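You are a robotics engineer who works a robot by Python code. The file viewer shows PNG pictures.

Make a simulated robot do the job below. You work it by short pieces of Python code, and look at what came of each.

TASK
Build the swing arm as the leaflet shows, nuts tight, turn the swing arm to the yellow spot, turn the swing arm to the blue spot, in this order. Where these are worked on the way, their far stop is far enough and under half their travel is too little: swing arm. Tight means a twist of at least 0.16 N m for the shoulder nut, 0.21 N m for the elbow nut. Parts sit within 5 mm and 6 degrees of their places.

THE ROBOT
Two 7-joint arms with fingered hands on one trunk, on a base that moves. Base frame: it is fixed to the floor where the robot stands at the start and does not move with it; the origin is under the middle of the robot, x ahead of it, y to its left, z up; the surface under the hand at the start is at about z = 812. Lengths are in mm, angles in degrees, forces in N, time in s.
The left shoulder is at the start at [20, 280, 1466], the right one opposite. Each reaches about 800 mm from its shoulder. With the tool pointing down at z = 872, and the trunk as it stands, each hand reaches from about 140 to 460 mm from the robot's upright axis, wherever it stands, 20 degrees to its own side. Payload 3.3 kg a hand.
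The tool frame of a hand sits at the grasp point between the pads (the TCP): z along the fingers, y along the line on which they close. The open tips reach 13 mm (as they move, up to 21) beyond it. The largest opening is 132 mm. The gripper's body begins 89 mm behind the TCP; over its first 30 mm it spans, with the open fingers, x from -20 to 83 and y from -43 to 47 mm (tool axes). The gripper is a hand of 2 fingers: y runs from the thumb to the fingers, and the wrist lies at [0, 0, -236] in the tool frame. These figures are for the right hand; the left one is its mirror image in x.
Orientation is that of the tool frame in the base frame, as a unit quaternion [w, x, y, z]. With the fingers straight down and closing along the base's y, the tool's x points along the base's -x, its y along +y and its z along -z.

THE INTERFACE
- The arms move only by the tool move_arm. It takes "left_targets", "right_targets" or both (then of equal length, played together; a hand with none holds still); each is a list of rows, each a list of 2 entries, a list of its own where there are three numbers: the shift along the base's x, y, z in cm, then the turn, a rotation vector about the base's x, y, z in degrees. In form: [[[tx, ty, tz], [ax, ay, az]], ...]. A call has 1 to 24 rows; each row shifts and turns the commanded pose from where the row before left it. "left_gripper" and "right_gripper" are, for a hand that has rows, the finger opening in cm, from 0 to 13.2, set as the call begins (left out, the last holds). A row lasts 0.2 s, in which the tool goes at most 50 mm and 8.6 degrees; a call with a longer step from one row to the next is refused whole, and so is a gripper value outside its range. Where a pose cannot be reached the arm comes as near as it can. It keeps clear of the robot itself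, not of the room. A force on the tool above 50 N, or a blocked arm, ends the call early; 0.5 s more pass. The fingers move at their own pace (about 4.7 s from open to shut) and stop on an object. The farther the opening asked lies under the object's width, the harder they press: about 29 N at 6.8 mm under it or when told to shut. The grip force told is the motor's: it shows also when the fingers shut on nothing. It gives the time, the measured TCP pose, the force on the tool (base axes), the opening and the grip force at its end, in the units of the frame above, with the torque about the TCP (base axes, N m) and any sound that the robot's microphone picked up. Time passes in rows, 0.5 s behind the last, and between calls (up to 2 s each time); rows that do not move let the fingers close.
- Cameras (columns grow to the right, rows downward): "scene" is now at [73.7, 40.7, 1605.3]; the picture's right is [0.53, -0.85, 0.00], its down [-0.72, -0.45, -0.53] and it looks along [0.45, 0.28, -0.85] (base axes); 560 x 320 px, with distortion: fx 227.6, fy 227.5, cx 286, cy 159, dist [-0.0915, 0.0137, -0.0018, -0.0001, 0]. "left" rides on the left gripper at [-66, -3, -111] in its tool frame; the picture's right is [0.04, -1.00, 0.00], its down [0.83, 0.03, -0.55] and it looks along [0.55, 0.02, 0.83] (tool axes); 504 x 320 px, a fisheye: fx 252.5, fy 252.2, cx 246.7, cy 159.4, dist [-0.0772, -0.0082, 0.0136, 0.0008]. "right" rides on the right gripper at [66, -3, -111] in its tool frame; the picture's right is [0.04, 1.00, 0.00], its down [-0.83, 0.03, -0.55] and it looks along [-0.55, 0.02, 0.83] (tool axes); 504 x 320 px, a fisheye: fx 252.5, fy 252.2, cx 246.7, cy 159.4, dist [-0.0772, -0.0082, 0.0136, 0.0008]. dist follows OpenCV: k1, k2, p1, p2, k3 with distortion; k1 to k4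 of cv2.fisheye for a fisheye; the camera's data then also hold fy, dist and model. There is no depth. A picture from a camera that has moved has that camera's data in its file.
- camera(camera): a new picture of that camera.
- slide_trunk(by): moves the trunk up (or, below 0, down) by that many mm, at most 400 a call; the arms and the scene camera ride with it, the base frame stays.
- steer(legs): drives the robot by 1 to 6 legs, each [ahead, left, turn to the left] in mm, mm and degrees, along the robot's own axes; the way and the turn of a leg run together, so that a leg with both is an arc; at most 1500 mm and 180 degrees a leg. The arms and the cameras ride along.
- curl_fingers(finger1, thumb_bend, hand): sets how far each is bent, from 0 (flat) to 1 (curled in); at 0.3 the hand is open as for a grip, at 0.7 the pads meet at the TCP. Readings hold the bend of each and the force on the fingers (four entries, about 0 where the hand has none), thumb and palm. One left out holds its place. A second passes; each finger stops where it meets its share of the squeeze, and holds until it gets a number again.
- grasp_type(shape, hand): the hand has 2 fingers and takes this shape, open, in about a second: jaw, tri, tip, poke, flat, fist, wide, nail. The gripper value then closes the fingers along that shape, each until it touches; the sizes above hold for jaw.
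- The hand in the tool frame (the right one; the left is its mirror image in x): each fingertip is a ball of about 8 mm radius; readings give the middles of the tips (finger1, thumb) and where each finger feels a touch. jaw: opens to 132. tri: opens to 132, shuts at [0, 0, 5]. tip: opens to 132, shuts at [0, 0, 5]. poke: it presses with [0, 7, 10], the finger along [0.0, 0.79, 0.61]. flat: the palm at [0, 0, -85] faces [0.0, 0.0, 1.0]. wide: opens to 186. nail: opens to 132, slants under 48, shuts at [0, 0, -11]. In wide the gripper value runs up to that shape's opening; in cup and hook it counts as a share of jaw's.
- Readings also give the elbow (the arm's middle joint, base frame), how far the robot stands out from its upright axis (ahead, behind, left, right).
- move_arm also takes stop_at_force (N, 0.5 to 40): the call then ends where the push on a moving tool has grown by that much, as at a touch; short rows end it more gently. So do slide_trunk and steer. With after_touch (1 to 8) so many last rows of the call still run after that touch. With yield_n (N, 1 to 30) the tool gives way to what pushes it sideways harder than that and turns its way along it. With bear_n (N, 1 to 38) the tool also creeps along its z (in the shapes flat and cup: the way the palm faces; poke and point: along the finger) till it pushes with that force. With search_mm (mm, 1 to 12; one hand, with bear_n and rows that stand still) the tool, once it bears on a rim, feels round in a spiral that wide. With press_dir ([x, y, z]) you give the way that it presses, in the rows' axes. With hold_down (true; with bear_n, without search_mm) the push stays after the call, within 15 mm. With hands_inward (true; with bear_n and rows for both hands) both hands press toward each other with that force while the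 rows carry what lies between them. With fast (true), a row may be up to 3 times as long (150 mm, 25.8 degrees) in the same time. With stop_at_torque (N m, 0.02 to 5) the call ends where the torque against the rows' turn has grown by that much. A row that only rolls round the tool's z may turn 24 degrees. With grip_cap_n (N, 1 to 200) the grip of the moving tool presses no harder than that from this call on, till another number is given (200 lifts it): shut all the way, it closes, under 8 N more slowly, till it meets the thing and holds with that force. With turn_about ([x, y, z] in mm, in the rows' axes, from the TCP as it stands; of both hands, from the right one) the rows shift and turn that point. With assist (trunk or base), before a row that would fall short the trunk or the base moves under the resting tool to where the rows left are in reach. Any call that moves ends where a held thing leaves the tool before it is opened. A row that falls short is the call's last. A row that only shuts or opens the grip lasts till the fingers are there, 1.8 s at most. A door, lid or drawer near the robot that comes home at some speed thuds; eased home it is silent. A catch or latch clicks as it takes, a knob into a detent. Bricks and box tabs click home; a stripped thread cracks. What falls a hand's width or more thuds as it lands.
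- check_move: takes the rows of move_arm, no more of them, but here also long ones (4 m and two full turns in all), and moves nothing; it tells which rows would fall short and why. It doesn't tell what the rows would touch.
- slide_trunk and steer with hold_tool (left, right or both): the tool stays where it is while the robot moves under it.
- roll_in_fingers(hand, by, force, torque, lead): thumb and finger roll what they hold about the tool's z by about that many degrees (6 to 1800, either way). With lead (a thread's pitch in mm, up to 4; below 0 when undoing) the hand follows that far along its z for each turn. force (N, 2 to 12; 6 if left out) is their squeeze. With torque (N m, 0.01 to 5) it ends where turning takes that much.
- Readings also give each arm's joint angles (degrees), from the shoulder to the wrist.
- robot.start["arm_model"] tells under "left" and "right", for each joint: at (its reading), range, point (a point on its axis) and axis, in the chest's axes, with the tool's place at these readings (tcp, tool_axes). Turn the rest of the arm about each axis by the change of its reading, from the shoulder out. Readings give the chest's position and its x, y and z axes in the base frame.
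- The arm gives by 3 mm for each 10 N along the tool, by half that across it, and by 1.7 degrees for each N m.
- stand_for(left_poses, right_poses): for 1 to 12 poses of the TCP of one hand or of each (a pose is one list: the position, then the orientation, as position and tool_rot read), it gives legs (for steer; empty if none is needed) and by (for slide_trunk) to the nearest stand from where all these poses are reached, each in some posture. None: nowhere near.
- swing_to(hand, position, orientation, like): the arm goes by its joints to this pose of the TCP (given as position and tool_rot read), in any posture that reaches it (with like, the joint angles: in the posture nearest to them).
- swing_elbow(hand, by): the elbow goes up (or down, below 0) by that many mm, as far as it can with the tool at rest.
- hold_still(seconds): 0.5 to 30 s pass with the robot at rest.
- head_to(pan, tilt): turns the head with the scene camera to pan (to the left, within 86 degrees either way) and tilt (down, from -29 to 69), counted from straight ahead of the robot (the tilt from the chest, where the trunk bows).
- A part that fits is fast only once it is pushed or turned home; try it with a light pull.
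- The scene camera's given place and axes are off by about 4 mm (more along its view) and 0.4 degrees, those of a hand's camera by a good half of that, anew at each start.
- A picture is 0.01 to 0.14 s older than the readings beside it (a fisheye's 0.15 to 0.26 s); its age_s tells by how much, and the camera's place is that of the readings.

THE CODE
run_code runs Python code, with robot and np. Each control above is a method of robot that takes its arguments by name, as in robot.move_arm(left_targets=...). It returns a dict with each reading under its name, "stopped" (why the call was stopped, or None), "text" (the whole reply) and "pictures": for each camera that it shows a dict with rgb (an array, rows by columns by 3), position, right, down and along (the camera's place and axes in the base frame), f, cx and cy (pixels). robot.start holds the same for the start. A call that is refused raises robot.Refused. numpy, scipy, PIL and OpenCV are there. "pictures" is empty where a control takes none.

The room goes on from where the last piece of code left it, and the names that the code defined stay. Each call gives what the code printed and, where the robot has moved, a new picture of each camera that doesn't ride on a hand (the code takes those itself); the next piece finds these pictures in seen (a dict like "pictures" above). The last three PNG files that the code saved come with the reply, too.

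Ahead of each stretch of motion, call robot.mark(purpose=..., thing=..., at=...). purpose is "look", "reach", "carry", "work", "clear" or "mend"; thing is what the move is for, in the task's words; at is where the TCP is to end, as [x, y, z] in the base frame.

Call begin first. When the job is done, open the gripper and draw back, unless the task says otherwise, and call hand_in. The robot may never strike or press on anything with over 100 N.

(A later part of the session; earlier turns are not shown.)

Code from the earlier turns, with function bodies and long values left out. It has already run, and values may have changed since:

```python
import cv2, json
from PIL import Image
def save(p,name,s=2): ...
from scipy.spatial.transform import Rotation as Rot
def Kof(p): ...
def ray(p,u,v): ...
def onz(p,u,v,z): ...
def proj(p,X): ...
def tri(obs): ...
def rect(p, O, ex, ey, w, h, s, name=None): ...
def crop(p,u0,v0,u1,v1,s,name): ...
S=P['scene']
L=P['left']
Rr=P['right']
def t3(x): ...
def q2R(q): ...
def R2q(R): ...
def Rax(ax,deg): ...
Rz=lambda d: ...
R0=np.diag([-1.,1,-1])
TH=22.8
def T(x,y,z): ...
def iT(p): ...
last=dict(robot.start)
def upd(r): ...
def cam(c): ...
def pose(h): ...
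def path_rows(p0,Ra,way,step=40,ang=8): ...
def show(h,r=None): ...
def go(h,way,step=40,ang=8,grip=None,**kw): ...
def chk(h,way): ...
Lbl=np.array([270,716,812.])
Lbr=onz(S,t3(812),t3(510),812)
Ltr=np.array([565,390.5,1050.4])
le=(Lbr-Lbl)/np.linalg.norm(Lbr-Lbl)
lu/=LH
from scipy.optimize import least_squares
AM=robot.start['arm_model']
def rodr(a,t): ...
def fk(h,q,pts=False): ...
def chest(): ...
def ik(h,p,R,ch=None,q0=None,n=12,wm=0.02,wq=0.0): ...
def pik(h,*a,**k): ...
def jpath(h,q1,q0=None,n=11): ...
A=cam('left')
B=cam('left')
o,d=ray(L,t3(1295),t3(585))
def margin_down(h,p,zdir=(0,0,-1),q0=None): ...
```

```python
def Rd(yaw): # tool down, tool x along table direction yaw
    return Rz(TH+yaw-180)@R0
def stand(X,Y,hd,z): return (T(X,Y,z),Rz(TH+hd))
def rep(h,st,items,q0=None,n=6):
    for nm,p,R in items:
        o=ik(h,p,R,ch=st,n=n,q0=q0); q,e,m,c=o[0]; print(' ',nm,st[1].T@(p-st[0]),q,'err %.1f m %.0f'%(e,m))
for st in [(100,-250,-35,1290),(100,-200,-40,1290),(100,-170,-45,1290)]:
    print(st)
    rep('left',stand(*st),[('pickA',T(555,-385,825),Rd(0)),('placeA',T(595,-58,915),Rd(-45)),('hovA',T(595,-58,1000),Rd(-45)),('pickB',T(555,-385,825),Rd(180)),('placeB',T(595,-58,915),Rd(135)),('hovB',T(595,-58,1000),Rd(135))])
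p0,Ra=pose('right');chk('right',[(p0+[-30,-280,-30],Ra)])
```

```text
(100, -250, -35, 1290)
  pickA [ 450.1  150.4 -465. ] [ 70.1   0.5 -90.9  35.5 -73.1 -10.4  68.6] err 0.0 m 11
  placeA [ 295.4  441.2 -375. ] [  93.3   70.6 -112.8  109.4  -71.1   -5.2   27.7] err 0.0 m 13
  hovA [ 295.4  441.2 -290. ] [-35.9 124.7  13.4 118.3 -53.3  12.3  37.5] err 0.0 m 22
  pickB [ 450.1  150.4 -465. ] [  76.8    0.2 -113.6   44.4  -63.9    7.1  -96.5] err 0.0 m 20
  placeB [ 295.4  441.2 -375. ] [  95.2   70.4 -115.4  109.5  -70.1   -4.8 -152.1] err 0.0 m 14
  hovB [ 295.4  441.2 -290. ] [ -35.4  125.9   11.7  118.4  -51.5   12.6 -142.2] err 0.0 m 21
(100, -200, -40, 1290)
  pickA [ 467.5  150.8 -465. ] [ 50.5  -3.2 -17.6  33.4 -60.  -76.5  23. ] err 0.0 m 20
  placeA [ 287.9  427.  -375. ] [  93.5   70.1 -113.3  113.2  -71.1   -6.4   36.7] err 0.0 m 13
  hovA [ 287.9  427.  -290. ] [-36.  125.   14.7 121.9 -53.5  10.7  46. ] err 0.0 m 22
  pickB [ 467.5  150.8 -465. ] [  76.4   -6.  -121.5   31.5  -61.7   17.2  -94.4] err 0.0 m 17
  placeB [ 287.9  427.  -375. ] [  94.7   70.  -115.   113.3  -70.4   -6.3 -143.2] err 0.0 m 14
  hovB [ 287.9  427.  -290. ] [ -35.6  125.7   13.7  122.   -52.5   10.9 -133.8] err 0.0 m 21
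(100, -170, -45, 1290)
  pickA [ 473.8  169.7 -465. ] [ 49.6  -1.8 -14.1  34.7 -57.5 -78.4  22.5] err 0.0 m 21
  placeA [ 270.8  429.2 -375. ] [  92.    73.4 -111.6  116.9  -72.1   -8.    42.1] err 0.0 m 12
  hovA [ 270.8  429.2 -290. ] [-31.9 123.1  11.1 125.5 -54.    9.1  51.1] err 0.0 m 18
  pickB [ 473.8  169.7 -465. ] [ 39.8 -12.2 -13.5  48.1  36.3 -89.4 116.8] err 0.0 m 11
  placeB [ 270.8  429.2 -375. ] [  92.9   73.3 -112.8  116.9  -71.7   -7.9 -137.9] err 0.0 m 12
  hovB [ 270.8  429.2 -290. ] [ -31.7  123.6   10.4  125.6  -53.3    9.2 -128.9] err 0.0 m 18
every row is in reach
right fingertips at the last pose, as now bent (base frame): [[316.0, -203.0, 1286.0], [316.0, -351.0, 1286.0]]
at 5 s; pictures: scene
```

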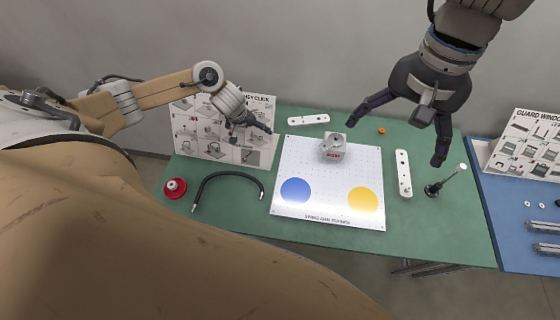

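```python
def opt_stand(h,items,s0,lo,hi,qs=None,sgn=-1,w0=0.002):
    # joint optimisation of stand (X,Y,heading,z) and postures
    hs=[h]*len(items) if isinstance(h,str) else h
    rg=AM['left']['rg'].copy()
    if sgn<0: rg[5,1]=0
    if sgn>0: rg[5,0]=0
    mid=rg.mean(1); hw=(rg[:,1]-rg[:,0])/2; n=len(items); s0=np.array(s0,float)
    def f(v):
        cp,cR=stand(*v[:4]); e=[w0*(v[:4]-s0)*[1,1,5,1]]
        for i,(nm,p,R) in enumerate(items):
            q=v[4+7*i:11+7*i]; a,B=fk(hs[i],q)
            e+=[cp+cR@a-p,np.degrees(Rot.from_matrix(cR@B@R.T).as_rotvec())*3,4*np.exp(-(hw-np.abs(q-mid))/12)]
        return np.concatenate(e)
    qs=qs or [[45,30,-30,70,-50,-60,20]]*n
    v0=np.concatenate([np.clip(s0,np.array(lo)+1e-3,np.array(hi)-1e-3)]+[np.array(q,float) for q in qs])
    r=least_squares(f,v0,bounds=(np.concatenate([lo]+[rg[:,0]]*n),np.concatenate([hi]+[rg[:,1]]*n)),max_nfev=150,x_scale=np.concatenate([[5,5,1,5],np.ones(7*n)]))
    print('stand',r.x[:4],'cost %.2f'%r.cost); cp,cR=stand(*r.x[:4])
    for i,(nm,p,R) in enumerate(items):
        q=r.x[4+7*i:11+7*i]; a,B,J=fk(hs[i],q,1); print(' ',nm,q,'err %.1f'%np.linalg.norm(cp+cR@a-p),'m %.0f'%np.min(hw-np.abs(q-mid)),'elbowT',iT(cp+cR@J[3]))
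    return r.x
it=[('pick',T(555,-385,825),Rd(0)),('hov',T(555,-350,960),Rd(0)),('place',T(595,-58,915),Rd(-45)),('hov',T(595,-58,980),Rd(-45))]
x=opt_stand('left',it,(80,-200,-35,1340),(-100,-320,-70,1100),(100,180,30,1470))
it2=[(n,p,R@Rz(180)) for n,p,R in it]
x=opt_stand('right',it2,(80,-50,20,1340),(-100,-320,-40,1100),(100,180,60,1470))
```

```text
stand [ 100.  -278.5  -49.5 1470. ] cost 1.47
  pick [ 26.1   7.3 -14.8  34.8 -24.1 -56.5  -9.7] err 0.0 m 30 elbowT [ 442.7 -207.2 1223.8]
  hov [ 61.8  38.3 -95.1  83.1 -64.2 -18.7  91. ] err 0.0 m 19 elbowT [ 581.5 -172.1 1354. ]
  place [-24.5  60.1  -5.5  88.2 -56.3 -25.8 -10.5] err 0.0 m 26 elbowT [ 489.4   79.2 1326.3]
  hov [-38.9  72.2   5.8 103.2 -59.2 -20.8   4.9] err 0.0 m 21 elbowT [ 511.8   94.3 1387.2]
stand [  71.4 -193.3   47.3 1470. ] cost 0.67
  pick [-10.2  33.3   4.4  64.2 -49.1 -43.2  -3. ] err 0.0 m 35 elbowT [ 399.4 -493.6 1226.7]
  hov [ 21.3  72.9 -59.7 102.6 -56.3 -23.4  64.6] err 0.0 m 23 elbowT [ 525.7 -518.4 1373.4]
  place [ 37.3   6.9  -6.3  36.2 -29.1 -71.   30.9] err 0.0 m 30 elbowT [ 447.9 -249.3 1257.6]
  hov [ 36.    6.2   4.7  51.9 -52.5 -87.4  47.4] err 0.0 m 28 elbowT [ 446.  -254.2 1253.4]
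at 5 s; pictures: none, as the robot has not moved
```

```python
def base(): 
    b=last['robot x, y, heading']; return np.array([b[0],b[1],0.]),b[2]
def leg_to(X,Y,hd):
    p,h=base(); th=TH+hd-h; d=Rz(-h-th/2)@(T(X,Y,0)-p)
    if abs(th)>1e-3: d=d*np.radians(th/2)/np.sin(np.radians(th/2))
    return [float(d[0]),float(d[1]),float(th)]
def showbase(r):
    p,h=base(); print('base',iT(p),h-TH,r.get('stopped'),last['chest position'])
def F(x): return list(map(float,x))
robot.mark(purpose='reach',thing='upper arm',at=F(T(555,-385,825)))
r=upd(robot.steer(legs=[leg_to(0,-270,-TH)]));showbase(r);show('left');print(r['text'][:300])
C1=cam('left');save(C1,'a.png',3)
```

```text
base [  -1.3 -279.2    0. ] -22.6 None [109.4, -256.7, 1464.5]
left t 7.5 stop: None | pos [534.3, 152.1, 1000.9] T [ 551.5  -66.8 1000.9] q [-0.037, 0.963, 0.192, 0.185] F [0.1, 0.3, 0.1] M [0.03, 0.02, 0.02] w 131.9 gf 0.1 J [34.0, 49.5, -45.9, 90.0, -63.9, -47.1, 33.7]
time: 7.5
left_position: [534.3, 152.1, 1000.9]
left_tool_rot: [-0.037, 0.963, 0.192, 0.185]
left_contact_force: [0.1, 0.3, 0.1]
left_wrist_torque: [0.03, 0.02, 0.02]
left_width: 131.9
left_finger_force: 0.1
left_shape: jaw
left_bend: [0.3, 0.3]
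left_finger forces: [0.1, 0.0, 0.0, 0.0, 0.0, 0.1]
lef
at 7 s; pictures: scene, a.png
```

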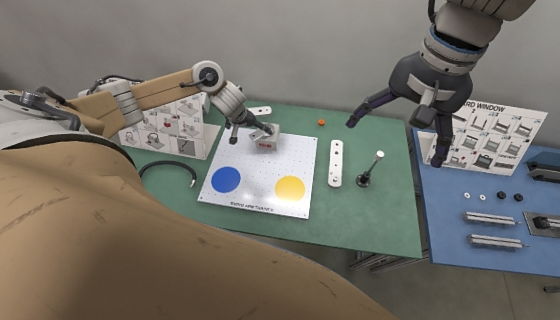

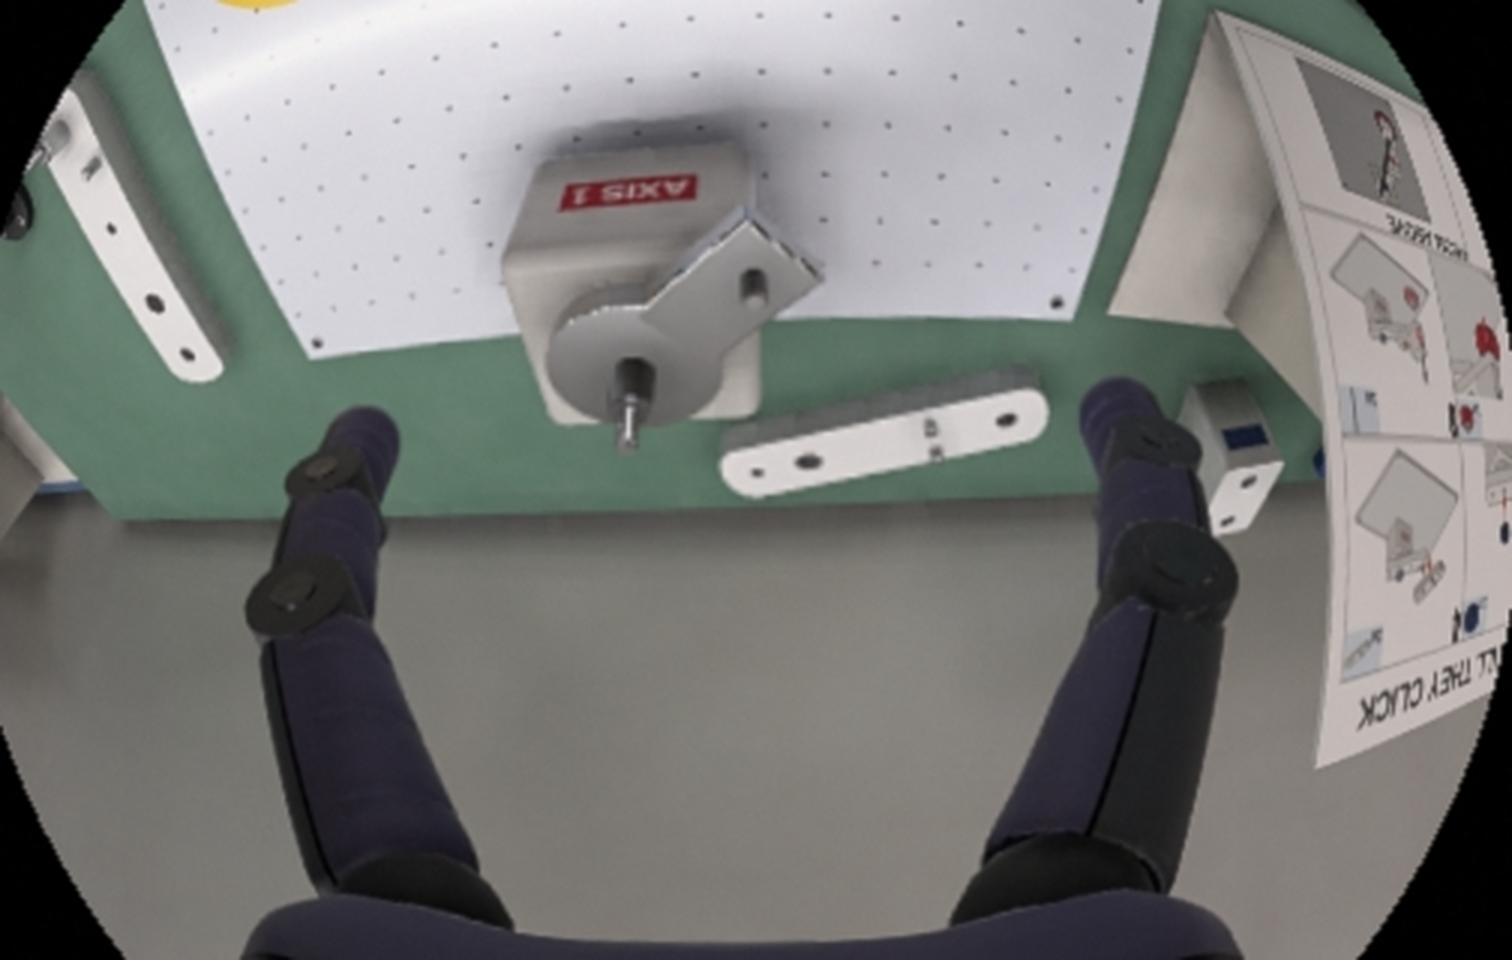

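```python
S1=seen['scene'];R1=cam('right')
print('blue',iT(onz(C1,t3(1322),t3(462),820)),'head',iT(onz(C1,t3(1193),t3(383),812)),iT(onz(C1,t3(1245),t3(380),812)))
print('back edge',iT(onz(C1,t3(125),t3(520),812)),iT(onz(C1,t3(1000),t3(500),812)))
r=upd(robot.steer(legs=[leg_to(85,-272,-48)]));showbase(r);show('left')
C2=cam('left');save(C2,'a.png',3);R2=cam('right');save(R2,'b.png',3)
```

```text
blue [831.  392.6 820. ] head [749.8 206.  812. ] [745.3 250.4 812. ]
back edge [ 867.7 -680.7  812. ] [873.6  99.6 812. ]
base [  80.5 -274.8    0. ] -47.6 None [186.3, -219.3, 1465.1]
left t 9.6 stop: None | pos [745.0, -29.6, 999.8] T [ 675.3 -316.   999.8] q [0.005, 0.982, -0.022, 0.188] F [-0.6, 0.6, 0.0] M [-0.01, -0.03, 0.01] w 131.9 gf 0.1 J [34.0, 49.5, -45.9, 89.9, -63.9, -47.1, 33.7]
at 10 s; pictures: scene, a.png, b.png
```

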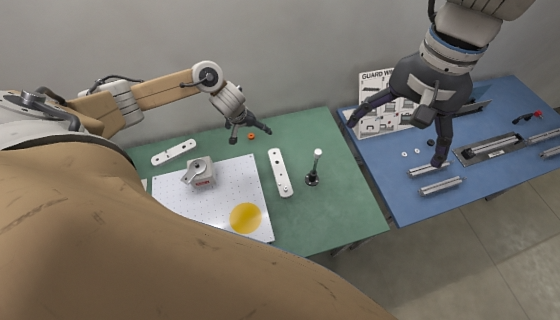

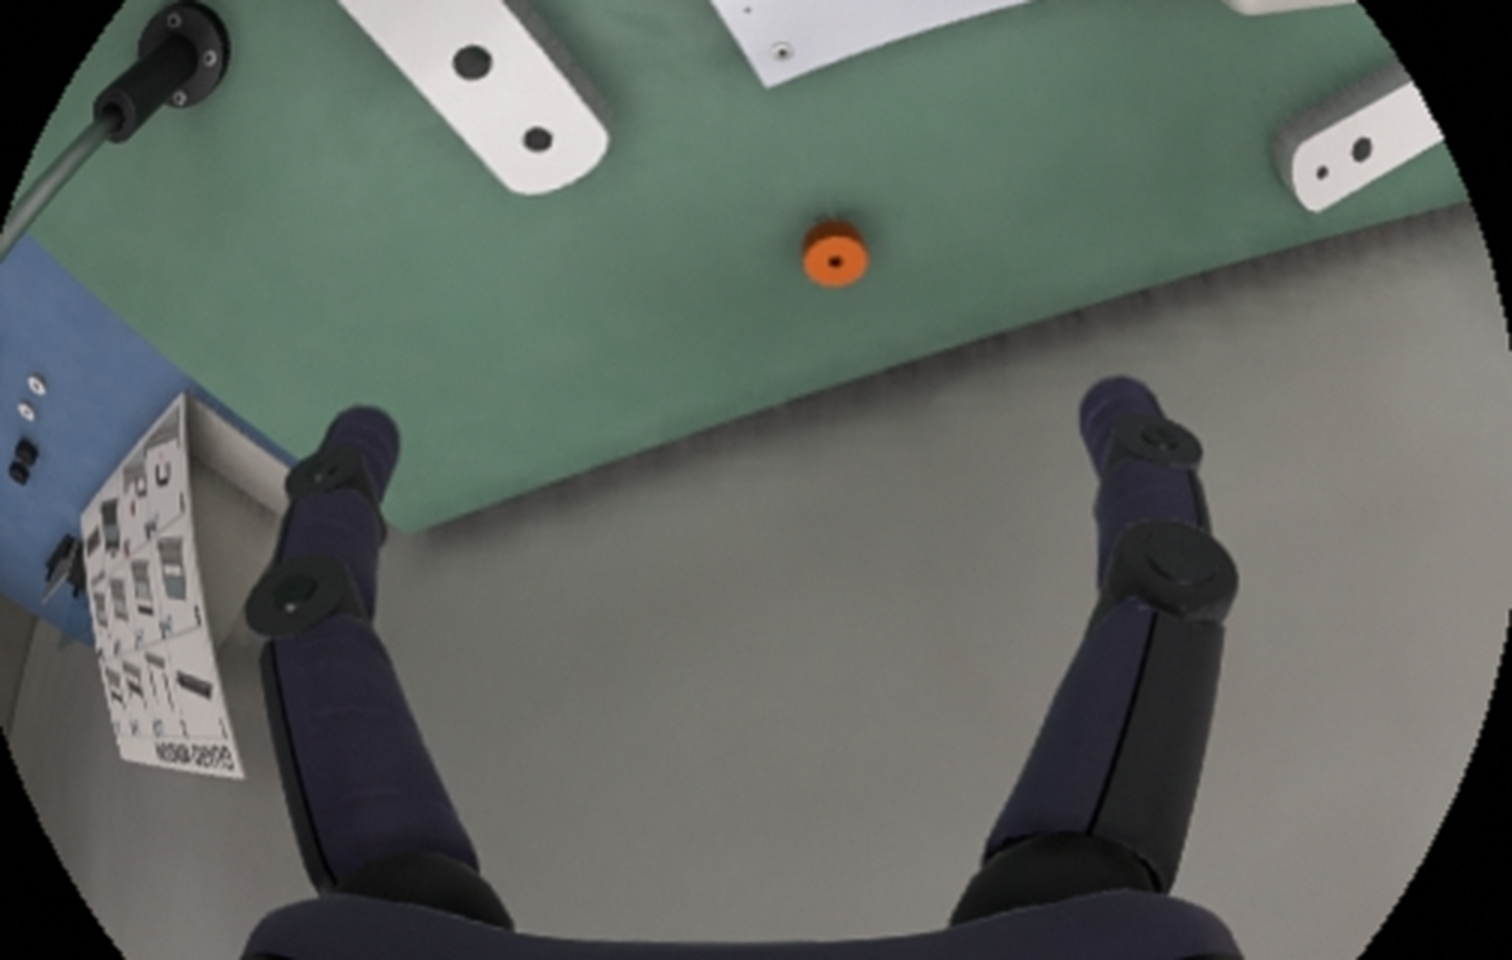

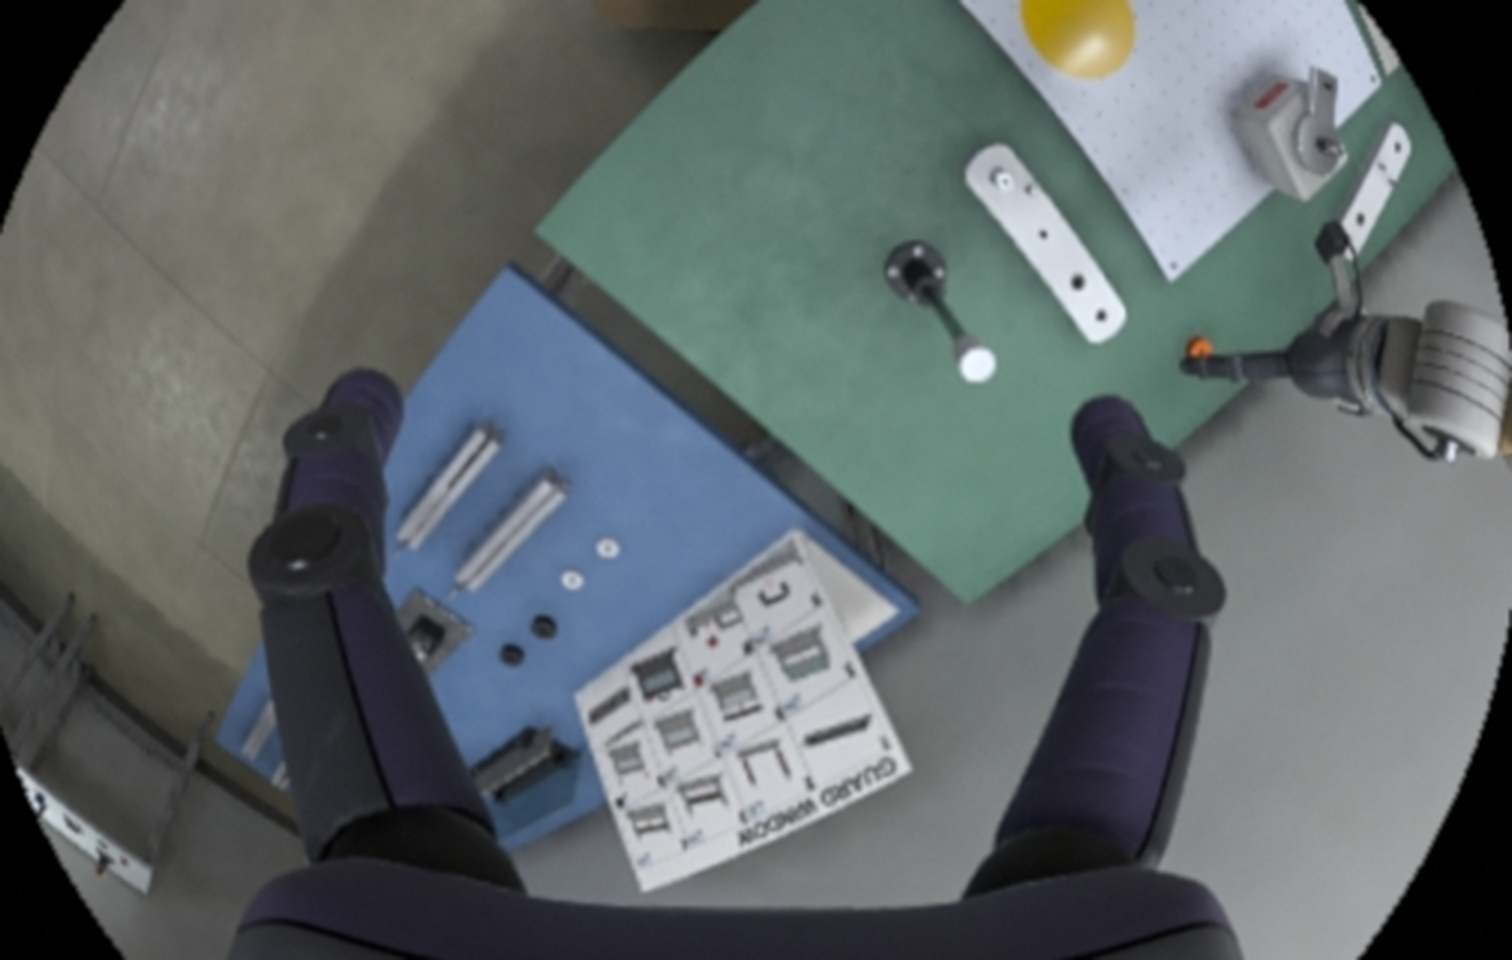

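```python
def blob(p,u,v,r=6,dark=True,frac=0.5):
    g=p['rgb'].astype(float).mean(2)
    for it in range(3):
        u0,v0=int(round(u)),int(round(v)); w=g[max(v0-r,0):v0+r+1,max(u0-r,0):u0+r+1]
        yy,xx=np.mgrid[max(v0-r,0):max(v0-r,0)+w.shape[0],max(u0-r,0):max(u0-r,0)+w.shape[1]]
        rr=np.hypot(xx-u,yy-v); bg=np.median(w[(rr>r-1.5)&(rr<=r+.3)]); d=(bg-w) if dark else (w-bg); d[rr>r]=0
        m=d.max(); ww=np.clip((d/m-0.2)/0.5,0,1); u=(ww*xx).sum()/ww.sum(); v=(ww*yy).sum()/ww.sum()
    return u,v
def b3(p,u,v,r=6): return (p,)+blob(p,t3(u),t3(v),r)
def ptri(n,obs):
    X,e=tri(obs); print(n,iT(X),e); return X
ptri('shoulder',[b3(C1,155,303),b3(C2,472,62,10)]);ptri('cable',[b3(C1,188,355,5),b3(C2,538,139,8)])
ptri('orange',[(B,t3(118),t3(477)),b3(C2,836,262,5)])
ptri('fa elbow',[b3(C1,808,461,7),b3(C2,1361,150,7)]);ptri('fa pin',[b3(C1,758,472,5),b3(C2,1322,172,5)])
ptri('screw',[b3(C1,317,343,4),b3(C2,782,52,6)])
w=[(T(560,-382,915),Rd(0))];chk('left',w)
r=go('left',w,step=30,ang=6,grip=7.6)
C3=cam('left');save(C3,'a.png',3);show('left')
```

```text
shoulder [ 626.4 -401.7  820.9] [1.0, 1.0]
cable [ 670.7 -401.6  821.4] [1.1, 1.1]
orange [ 793.4 -327.2  815.2] [0.5, 0.5]
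fa elbow [807.9 -37.  821.7] [0.7, 0.7]
fa pin [817.1 -67.3 821.8] [0.8, 0.8]
screw [ 687.1 -303.4  815. ] [1.3, 1.3]
every row is in reach
left fingertips at the last pose, as now bent (base frame): [[692.0, -204.0, 911.0], [634.0, -66.0, 911.0]]
left t 11.2 stop: None | pos [663.4, -133.2, 916.4] T [ 559.9 -379.9  916.4] q [-0.003, 0.98, 0.199, 0.002] F [0.4, -0.5, 0.3] M [0.0, 0.04, -0.02] w 78.4 gf 0.0 J [40.1, 22.0, -44.3, 53.8, -72.2, -47.1, 52.9]
left t 11.2 stop: None | pos [663.4, -133.2, 916.4] T [ 559.9 -379.9  916.4] q [-0.003, 0.98, 0.199, 0.002] F [0.4, -0.5, 0.3] M [0.0, 0.04, -0.02] w 78.4 gf 0.0 J [40.1, 22.0, -44.3, 53.8, -72.2, -47.1, 52.9]
at 11 s; pictures: scene, a.png
```

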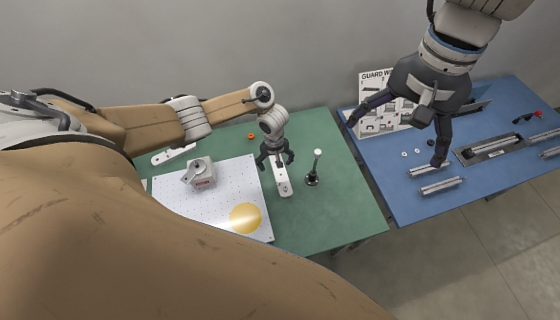

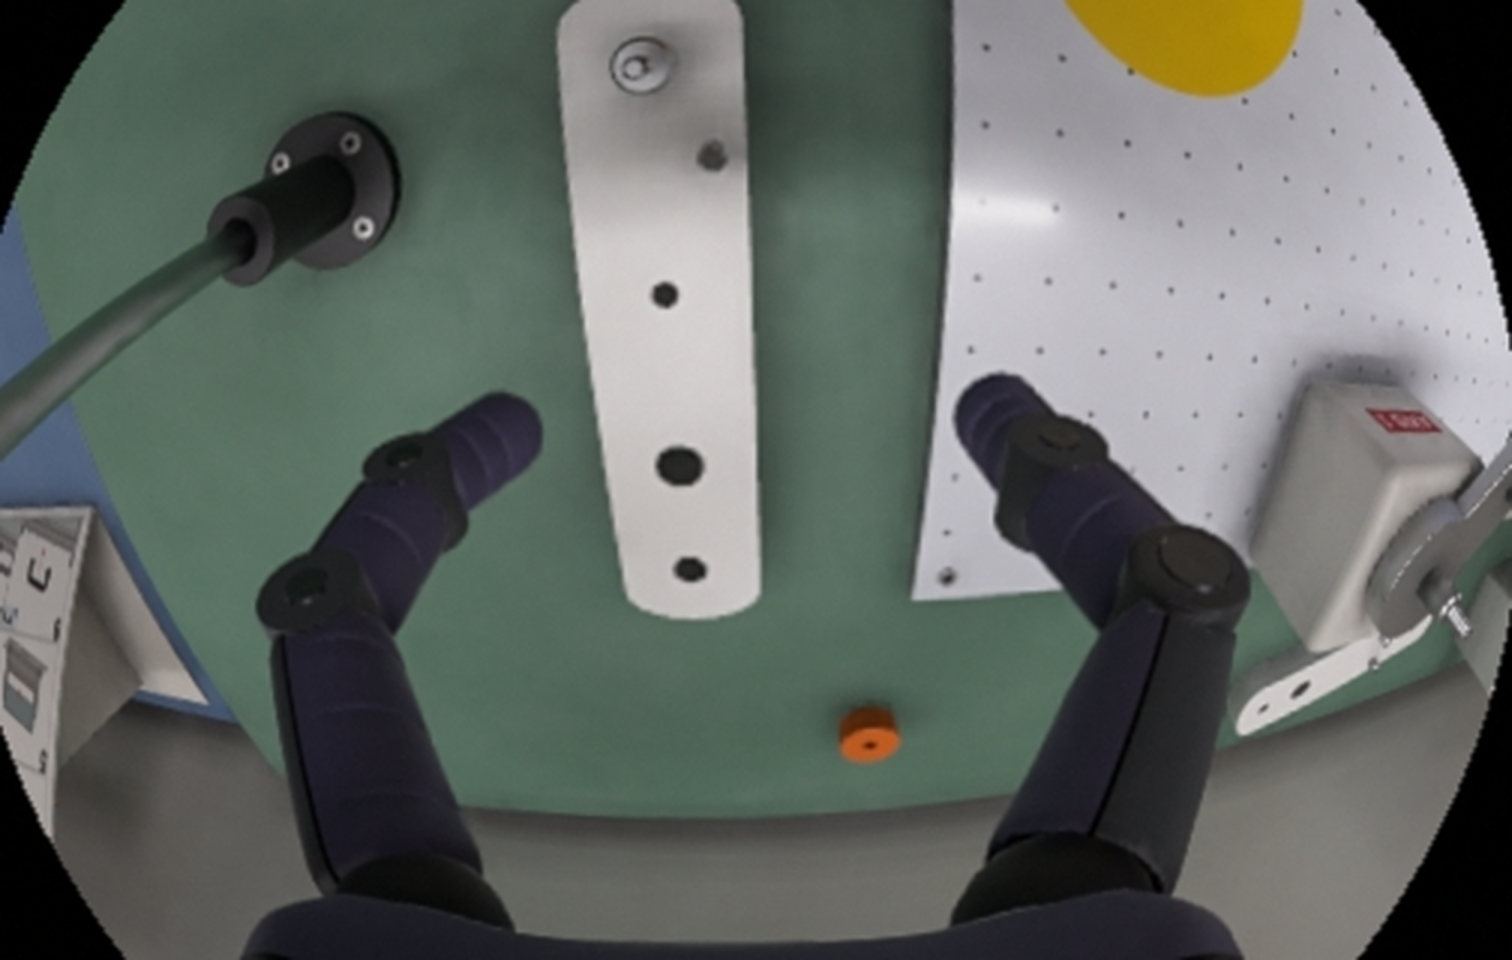

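```python
from scipy import ndimage as ndi
def dots(p,thr=7):
    g=p['rgb'].astype(float).mean(2); bg=ndi.median_filter(g,7); d=ndi.gaussian_filter(bg-g,0.7)
    rgbm=np.stack([ndi.median_filter(p['rgb'][...,i],7) for i in range(3)],-1).astype(float)
    flat=(ndi.maximum_filter(bg,5)-ndi.minimum_filter(bg,5))<30
    ok=(d==ndi.maximum_filter(d,5))&(d>thr)&(bg>120)&flat&(rgbm[...,2]>rgbm[...,1]+1)&(rgbm.max(2)-rgbm.min(2)<40)
    out=[]
    for v,u in zip(*np.nonzero(ok)):
        if 2<=v<g.shape[0]-2 and 2<=u<g.shape[1]-2:
            w=np.clip(d[v-2:v+3,u-2:u+3]-0.25*d[v,u],0,None); yy,xx=np.mgrid[v-2:v+3,u-2:u+3]
            out.append(((w*xx).sum()/w.sum(),(w*yy).sum()/w.sum(),d[v,u]))
    return np.array(out)
canvas=np.full((1300,1500,3),255,np.uint8)
for p,col in [(C1,(255,0,0)),(C3,(0,160,0)),(B,(0,0,255)),(L,(0,0,0)),(A,(255,0,255))]:
    D=dots(p); print(len(D))
    for u,v,s in D:
        X=iT(onz(p,u,v,816)); cv2.circle(canvas,(int((150-X[1])*3),int((740-X[0])*3)),3 if s<45 else 6,col,-1)
Image.fromarray(canvas).save('a.png')
ptri('shoulder',[b3(C3,680,466,11),b3(C2,472,62,10)]);ptri('cable',[b3(C3,690,569,8),b3(C2,538,139,8)])
ptri('orange',[b3(C3,870,745,4),b3(C2,836,262,5)]);ptri('screw',[b3(C3,947,577,5),b3(C2,782,52,6)]);
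```

```text
100
71
76
30
44
shoulder [ 627.1 -402.2  816.4] [1.2, 1.2]
cable [ 672.4 -402.4  816.3] [1.4, 1.4]
orange [ 791.9 -326.1  814.4] [1.7, 1.7]
screw [ 689.7 -302.4  807.8] [1.8, 1.8]
at 11 s; pictures: a.png
```

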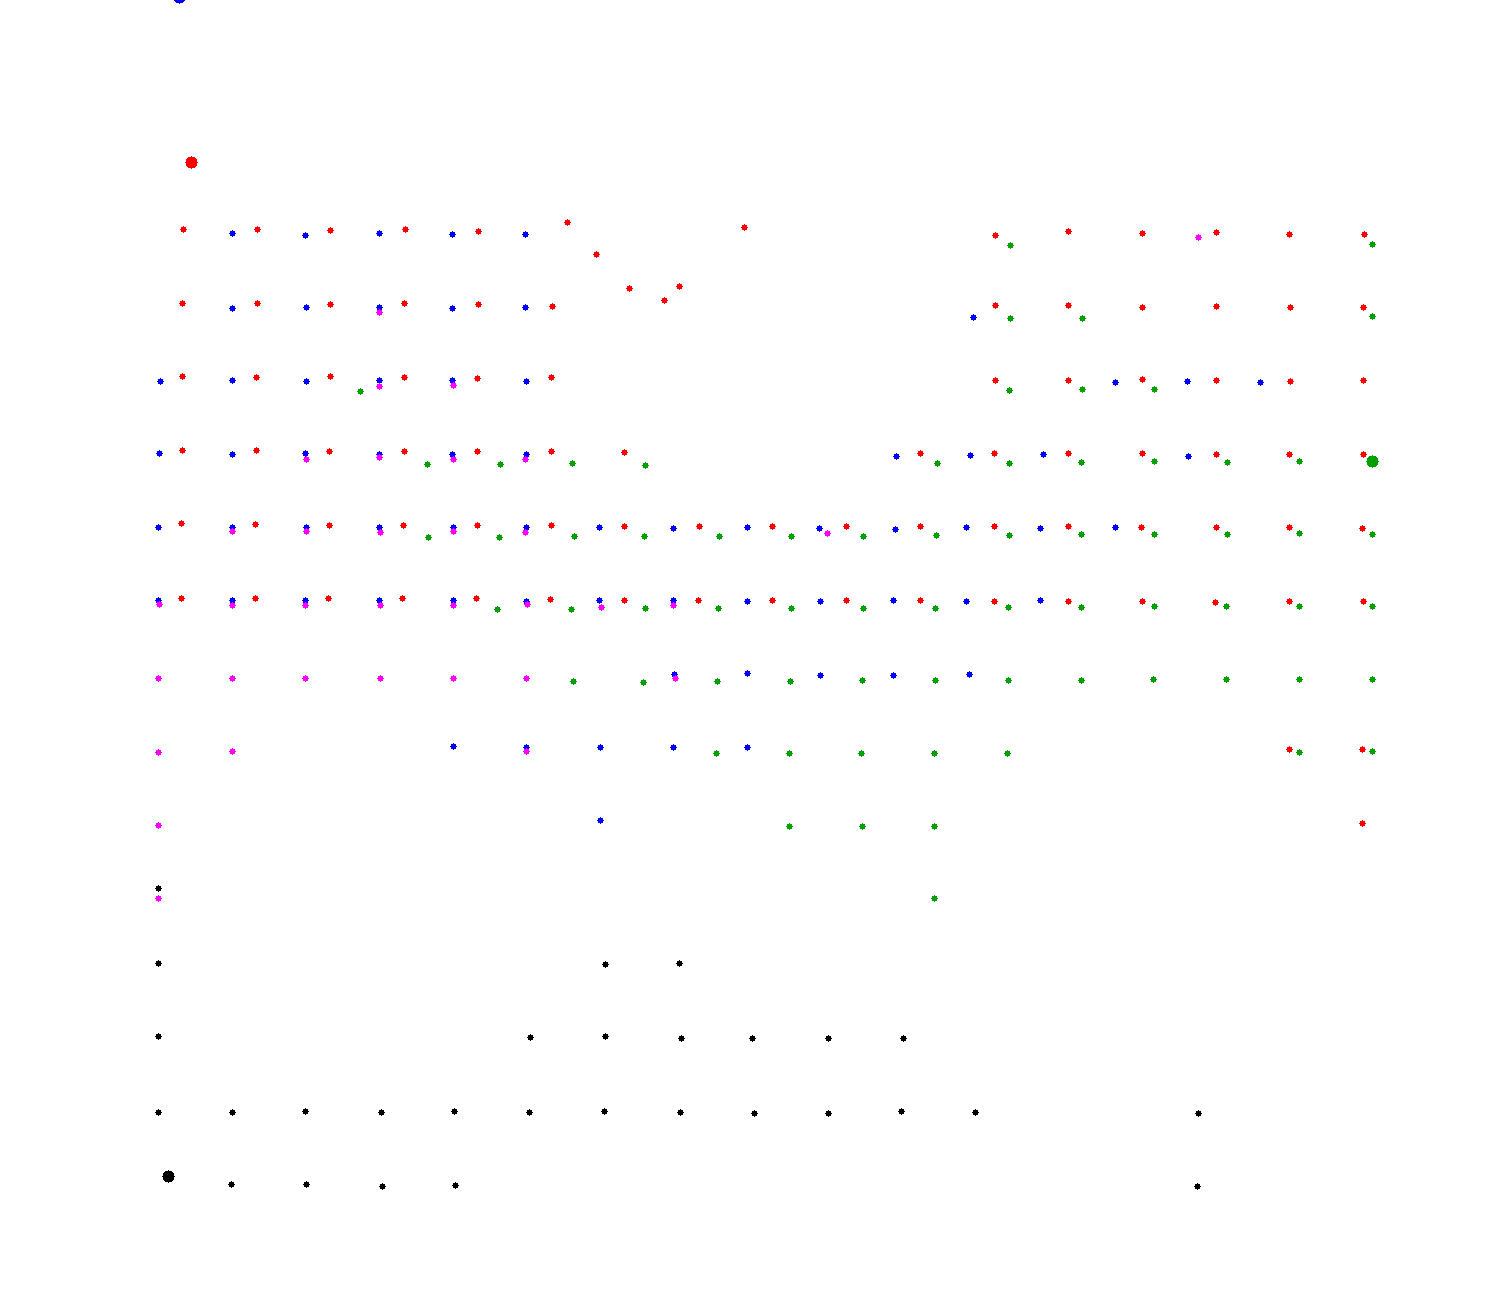

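```python
def camR(p):
    M=np.stack([p['right'],p['down'],p['along']],1); U,_,V=np.linalg.svd(M); return U@V
def withpose(p,pos,R):
    q=dict(p); q['position']=np.array(pos); q['right'],q['down'],q['along']=R[:,0],R[:,1],R[:,2]; return q
def corr(p,he):
    R=camR(p); return withpose(p,p['position']+R@he[:3],R@Rot.from_rotvec(np.radians(he[3:6])).as_matrix())
PIV=np.array([600,-100,0.])
def W2B(s): # s=(dx,dy,dyaw): base = R@W + t
    R=Rz(TH+s[2]); t=T(PIV[0]+s[0],PIV[1]+s[1],0)-R@PIV; return R,t
def toW(p,s):
    R,t=W2B(s); return withpose(p,R.T@(p['position']-t),R.T@camR(p))
G0=np.array([665.,99.])
def assign(pw,D,z,tol=6):
    out=[]
    for u,v,s in D:
        X=onz(pw,u,v,z); ij=np.round((G0-X[:2])/25)
        if 0<=ij[0]<=13 and 0<=ij[1]<=16 and np.linalg.norm(G0-25*ij-X[:2])<tol and not(ij[0]==13 and ij[1] in (0,16)): out.append((u,v,*(G0-25*ij)))
    return np.array(out)
def pnp(pw,M,z,prior=None):
    X=np.c_[M[:,2:4],np.full(len(M),z)]
    def f(v):
        e=(proj(corr(pw,v),X)-M[:,:2]).ravel()/0.15
        return e if prior is None else np.r_[e,v/np.array([prior[0]]*3+[prior[1]]*3)]
    r=least_squares(f,np.zeros(6),loss='soft_l1'); return corr(pw,r.x),r
ST={0:np.zeros(3),1:np.array([1,-8.,-.2]),2:np.array([-2,-13.,0.2])}
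views=[('L',L,0),('A',A,0),('B',B,0),('C1',C1,1),('C3',C3,2)]
MM={}
np.set_printoptions(precision=2,suppress=True)
for n,p,s in views:
    pw=toW(p,ST[s]); D=dots(p); M=assign(pw,D,811,8); q,r=pnp(pw,M,811); M=assign(q,D,811,1.5); q,r=pnp(pw,M,811); MM[n]=M
    print(n,len(M),'rms px %.2f'%(0.15*np.sqrt(np.mean(r.fun**2))),'dpos W',q['position']-pw['position'],'drot cam',r.x[3:],'drot W',camR(pw)@r.x[3:])
def bundle(views,he0,zb0):
    ss=sorted(set(s for _,_,s in views)); nv=len(views)
    def f(v):
        he=v[:6]; zb=v[6]; e=[he/np.array([2,2,3,.25,.25,.25]),[(zb-815)/10]]
        for k,(n,p,s) in enumerate(views):
            st=v[7+3*ss.index(s):][:3]; d=v[7+3*len(ss)+6*k:][:6]; M=MM[n]
            pw=toW(corr(corr(p,d),he),st); e+=[(proj(pw,np.c_[M[:,2:4],np.full(len(M),zb)])-M[:,:2]).ravel()/0.2,d/np.array([.25]*3+[.05]*3)]
        return np.concatenate(e)
    r=least_squares(f,np.concatenate([he0,[zb0]]+[ST[s] for s in ss]+[np.zeros(6*nv)]))
    sd=np.sqrt(np.diag(np.linalg.inv(r.jac.T@r.jac)))
    print('he',r.x[:6],'+-',sd[:6],'zb',r.x[6],sd[6])
    for i,s in enumerate(ss): ST[s]=r.x[7+3*i:][:3].copy(); print(s,ST[s])
    print(r.x[7+3*len(ss):].reshape(-1,6)); return r.x[:6].copy(),r.x[6]
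HE,ZB=bundle(views,np.zeros(6),811)
```

```text
L 29 rms px 0.09 dpos W [ 2.54  3.67 -2.85] drot cam [-0.61  0.35  0.13] drot W [-0.07  0.71  0.08]
A 32 rms px 0.07 dpos W [-2.16  7.07  1.11] drot cam [-0.08  0.16  0.06] drot W [ 0.14 -0.09  0.1 ]
B 67 rms px 0.10 dpos W [-3.34  4.1   0.81] drot cam [-0.22  0.18  0.01] drot W [ 0.1  -0.23  0.14]
C1 86 rms px 0.09 dpos W [-1.05 -0.52 -1.3 ] drot cam [-0.16 -0.01 -0.01] drot W [-0.02 -0.16 -0.01]
C3 70 rms px 0.09 dpos W [-2.43 -9.02  0.91] drot cam [-0.49  0.06  0.02] drot W [ 0.04 -0.49  0.01]
he [ 0.5  -0.83 -1.66 -0.32  0.22 -0.11] +- [0.36 1.62 1.68 0.04 0.09 0.08] zb 811.914016966259 2.270022660604761
0 [ 2.22 -4.06  0.12]
1 [ 0.69 -6.13  0.04]
2 [-2.46 -2.92  0.38]
[[ 0.02 -0.    0.13 -0.04 -0.04 -0.  ]
 [ 0.47 -0.1   0.13  0.01  0.09  0.03]
 [-0.47  0.36 -0.22  0.01 -0.04 -0.02]
 [-0.01 -0.58  0.4   0.1  -0.01 -0.02]
 [ 0.    0.31 -0.46 -0.1   0.    0.  ]]
at 11 s; pictures: none, as the robot has not moved
```

```python
ZB=812.
def loc(p,s,verbose=True,he=None,prior=(2,0.4),tol=7):
    pw=toW(corr(p,HE if he is None else he),ST[s]); D=dots(p); M=assign(pw,D,ZB,tol) if len(D) else []
    if len(M)<6:
        print('few dots',len(M)); return pw
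    q,r=pnp(pw,M,ZB,prior); M=assign(q,D,ZB,1.2)
    if len(M)<6:
        print('few dots after',len(M)); return pw
    q,r=pnp(pw,M,ZB,prior); q['M']=M
    if verbose: print('dots',len(M),'rms %.2f'%(0.15*np.sqrt(np.mean(r.fun[:2*len(M)]**2))),'dpos',q['position']-pw['position'],'drotW',camR(pw)@r.x[3:],'sd',np.sqrt(np.diag(np.linalg.inv(r.jac.T@r.jac))))
    return q
Lw,Aw,Bw,C1w,C3w=loc(L,0),loc(A,0),loc(B,0),loc(C1,1),loc(C3,2)
def wtri(n,obs):
    X,e=tri(obs); print(n,X,e); return X
ua_sh=wtri('shoulder',[b3(C1w,155,303),b3(C3w,680,466,11)]);ua_cb=wtri('cable',[b3(C1w,188,355,5),b3(C3w,690,569,8)]);ua_ph=wtri('pinhole',[b3(C1w,112,229,4),b3(C3w,665,294,7)])
wtri('fa elbow',[b3(C1w,808,461,7),b3(C3w,1301,690,5)]);wtri('screw',[b3(C1w,317,343,4),b3(C3w,947,577,5)])
def zoom(items,name='a.png',half=25,s=12):
    ims=[]
    for it in items:
        p,u,v=it[:3]; u0,v0=int(round(u))-half,int(round(v))-half
        M=np.array([[s,0,-u0*s],[0,s,-v0*s]],float); im=cv2.warpAffine(p['rgb'],M,(2*half*s,2*half*s),flags=cv2.INTER_CUBIC)
        for k in range(2*half):
            if (u0+k)%10==0: cv2.line(im,(k*s,0),(k*s,8),(255,255,0),1); cv2.putText(im,str(u0+k),(k*s-14,22),0,.45,(255,255,0),1)
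            if (v0+k)%10==0: cv2.line(im,(0,k*s),(8,k*s),(255,255,0),1); cv2.putText(im,str(v0+k),(10,k*s+5),0,.45,(255,255,0),1)
        if len(it)>3:
            for c in it[3]:
                q=(proj(p,c)-[u0,v0])*s; cv2.polylines(im,[np.round(q*16).astype(np.int32)],False,(255,0,0),1,cv2.LINE_AA,4)
        ims.append(im)
    Image.fromarray(np.hstack(ims)).save(name)
def circ(c,r,n=40):
    a=np.linspace(0,2*np.pi,n); return np.array(c)+np.c_[r*np.cos(a),r*np.sin(a),0*a]
zoom([(Bw,40,140),(C1w,225,120),(C3w,470,190)],half=35,s=9)
```

```text
dots 29 rms 0.09 dpos [ 0.28 -0.06 -1.09] drotW [ 0.01  0.08 -0.02] sd [1.03 1.54 1.48 0.18 0.13 0.07]
dots 32 rms 0.07 dpos [0.74 1.85 1.45] drotW [ 0.1   0.19 -0.  ] sd [0.52 0.82 0.62 0.1  0.07 0.08]
dots 67 rms 0.10 dpos [ 0.04 -0.83  1.48] drotW [0.07 0.09 0.01] sd [0.19 0.34 0.36 0.06 0.04 0.03]
dots 86 rms 0.09 dpos [ 0.27  0.13 -0.57] drotW [-0.04  0.16 -0.01] sd [0.18 0.27 0.14 0.05 0.03 0.02]
dots 70 rms 0.09 dpos [-0.4   0.16  0.97] drotW [-0.07 -0.17 -0.03] sd [0.12 0.23 0.2  0.05 0.04 0.02]
shoulder [ 626.49 -397.29  819.41] [0.0, 0.0]
cable [ 671.29 -397.43  819.74] [0.1, 0.1]
pinhole [ 566.39 -396.94  819.48] [0.1, 0.1]
fa elbow [808.97 -28.94 820.04] [0.2, 0.2]
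screw [ 687.02 -298.12  813.31] [0.0, 0.0]
at 11 s; pictures: a.png
```

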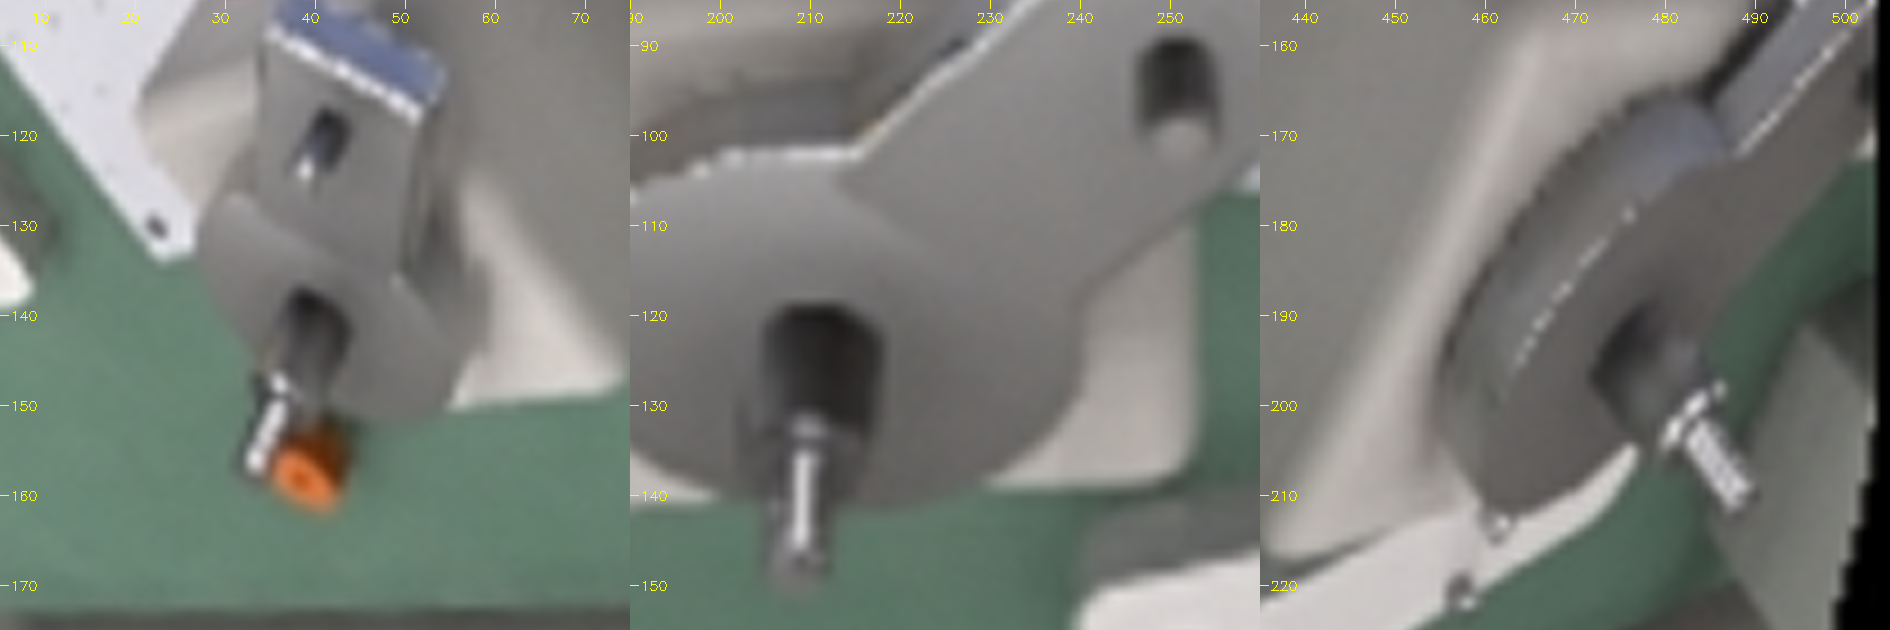

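```python
st_=wtri('stud tip',[(Bw,33,156.5),(C1w,208.7,148.8),(C3w,488.3,210.3)]);pn=wtri('pin tip',[(Bw,39.3,124),(C1w,251.3,100.7)])
print(np.linalg.norm((pn-st_)[:2]),np.degrees(np.arctan2(*(pn-st_)[[1,0]])))
wtri('table corner',[(C1w,t3(125),t3(520)),(toW(corr(C2,HE),ST[2]),t3(412),t3(533))])
wtri('leaf foot',[(C1w,t3(1216),t3(10)),(Aw,t3(244),t3(148))])
def at(X,z): return [X[0],X[1],z]
cs=[circ(at(st_,892),32),circ(at(st_,892),7),circ(at(st_,910),7),circ(st_,4),circ(pn,4),circ(at(pn,892),4)]
zoom([(Bw,40,135,cs),(C1w,225,120,cs),(C3w,470,190,cs)],half=35,s=9)
def outline(c,d,l0,l1,w,z):
    d=np.array([d[0],d[1],0.]);d/=np.linalg.norm(d);n=np.array([-d[1],d[0],0]);c=np.array(at(c,z))
    return [c+np.outer(np.linspace(l0,l1,30),d)+s*w/2*n for s in (1,-1)]
d=ua_ph-ua_cb
cs=outline(ua_sh,d,-65,160,46,819.5)+outline(ua_sh,d,-65,160,46,801.5)
C2w=toW(corr(C2,HE),ST[2])
zoom([(C1w,50,95,cs),(C2w,175,35,cs),(C3w,225,175,cs)],'b.png',half=35,s=9)
```

```text
stud tip [ 639.63 -100.59  931.15] [0.9, 1.2, 0.3]
pin tip [599.02 -57.2  909.45] [0.9, 0.9]
59.42600114702094 133.1051551930612
table corner [ 906.62 -735.35  787.06] [4.1, 4.1]
leaf foot [509.83 141.97 806.35] [0.3, 0.3]
at 11 s; pictures: a.png, b.png
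```

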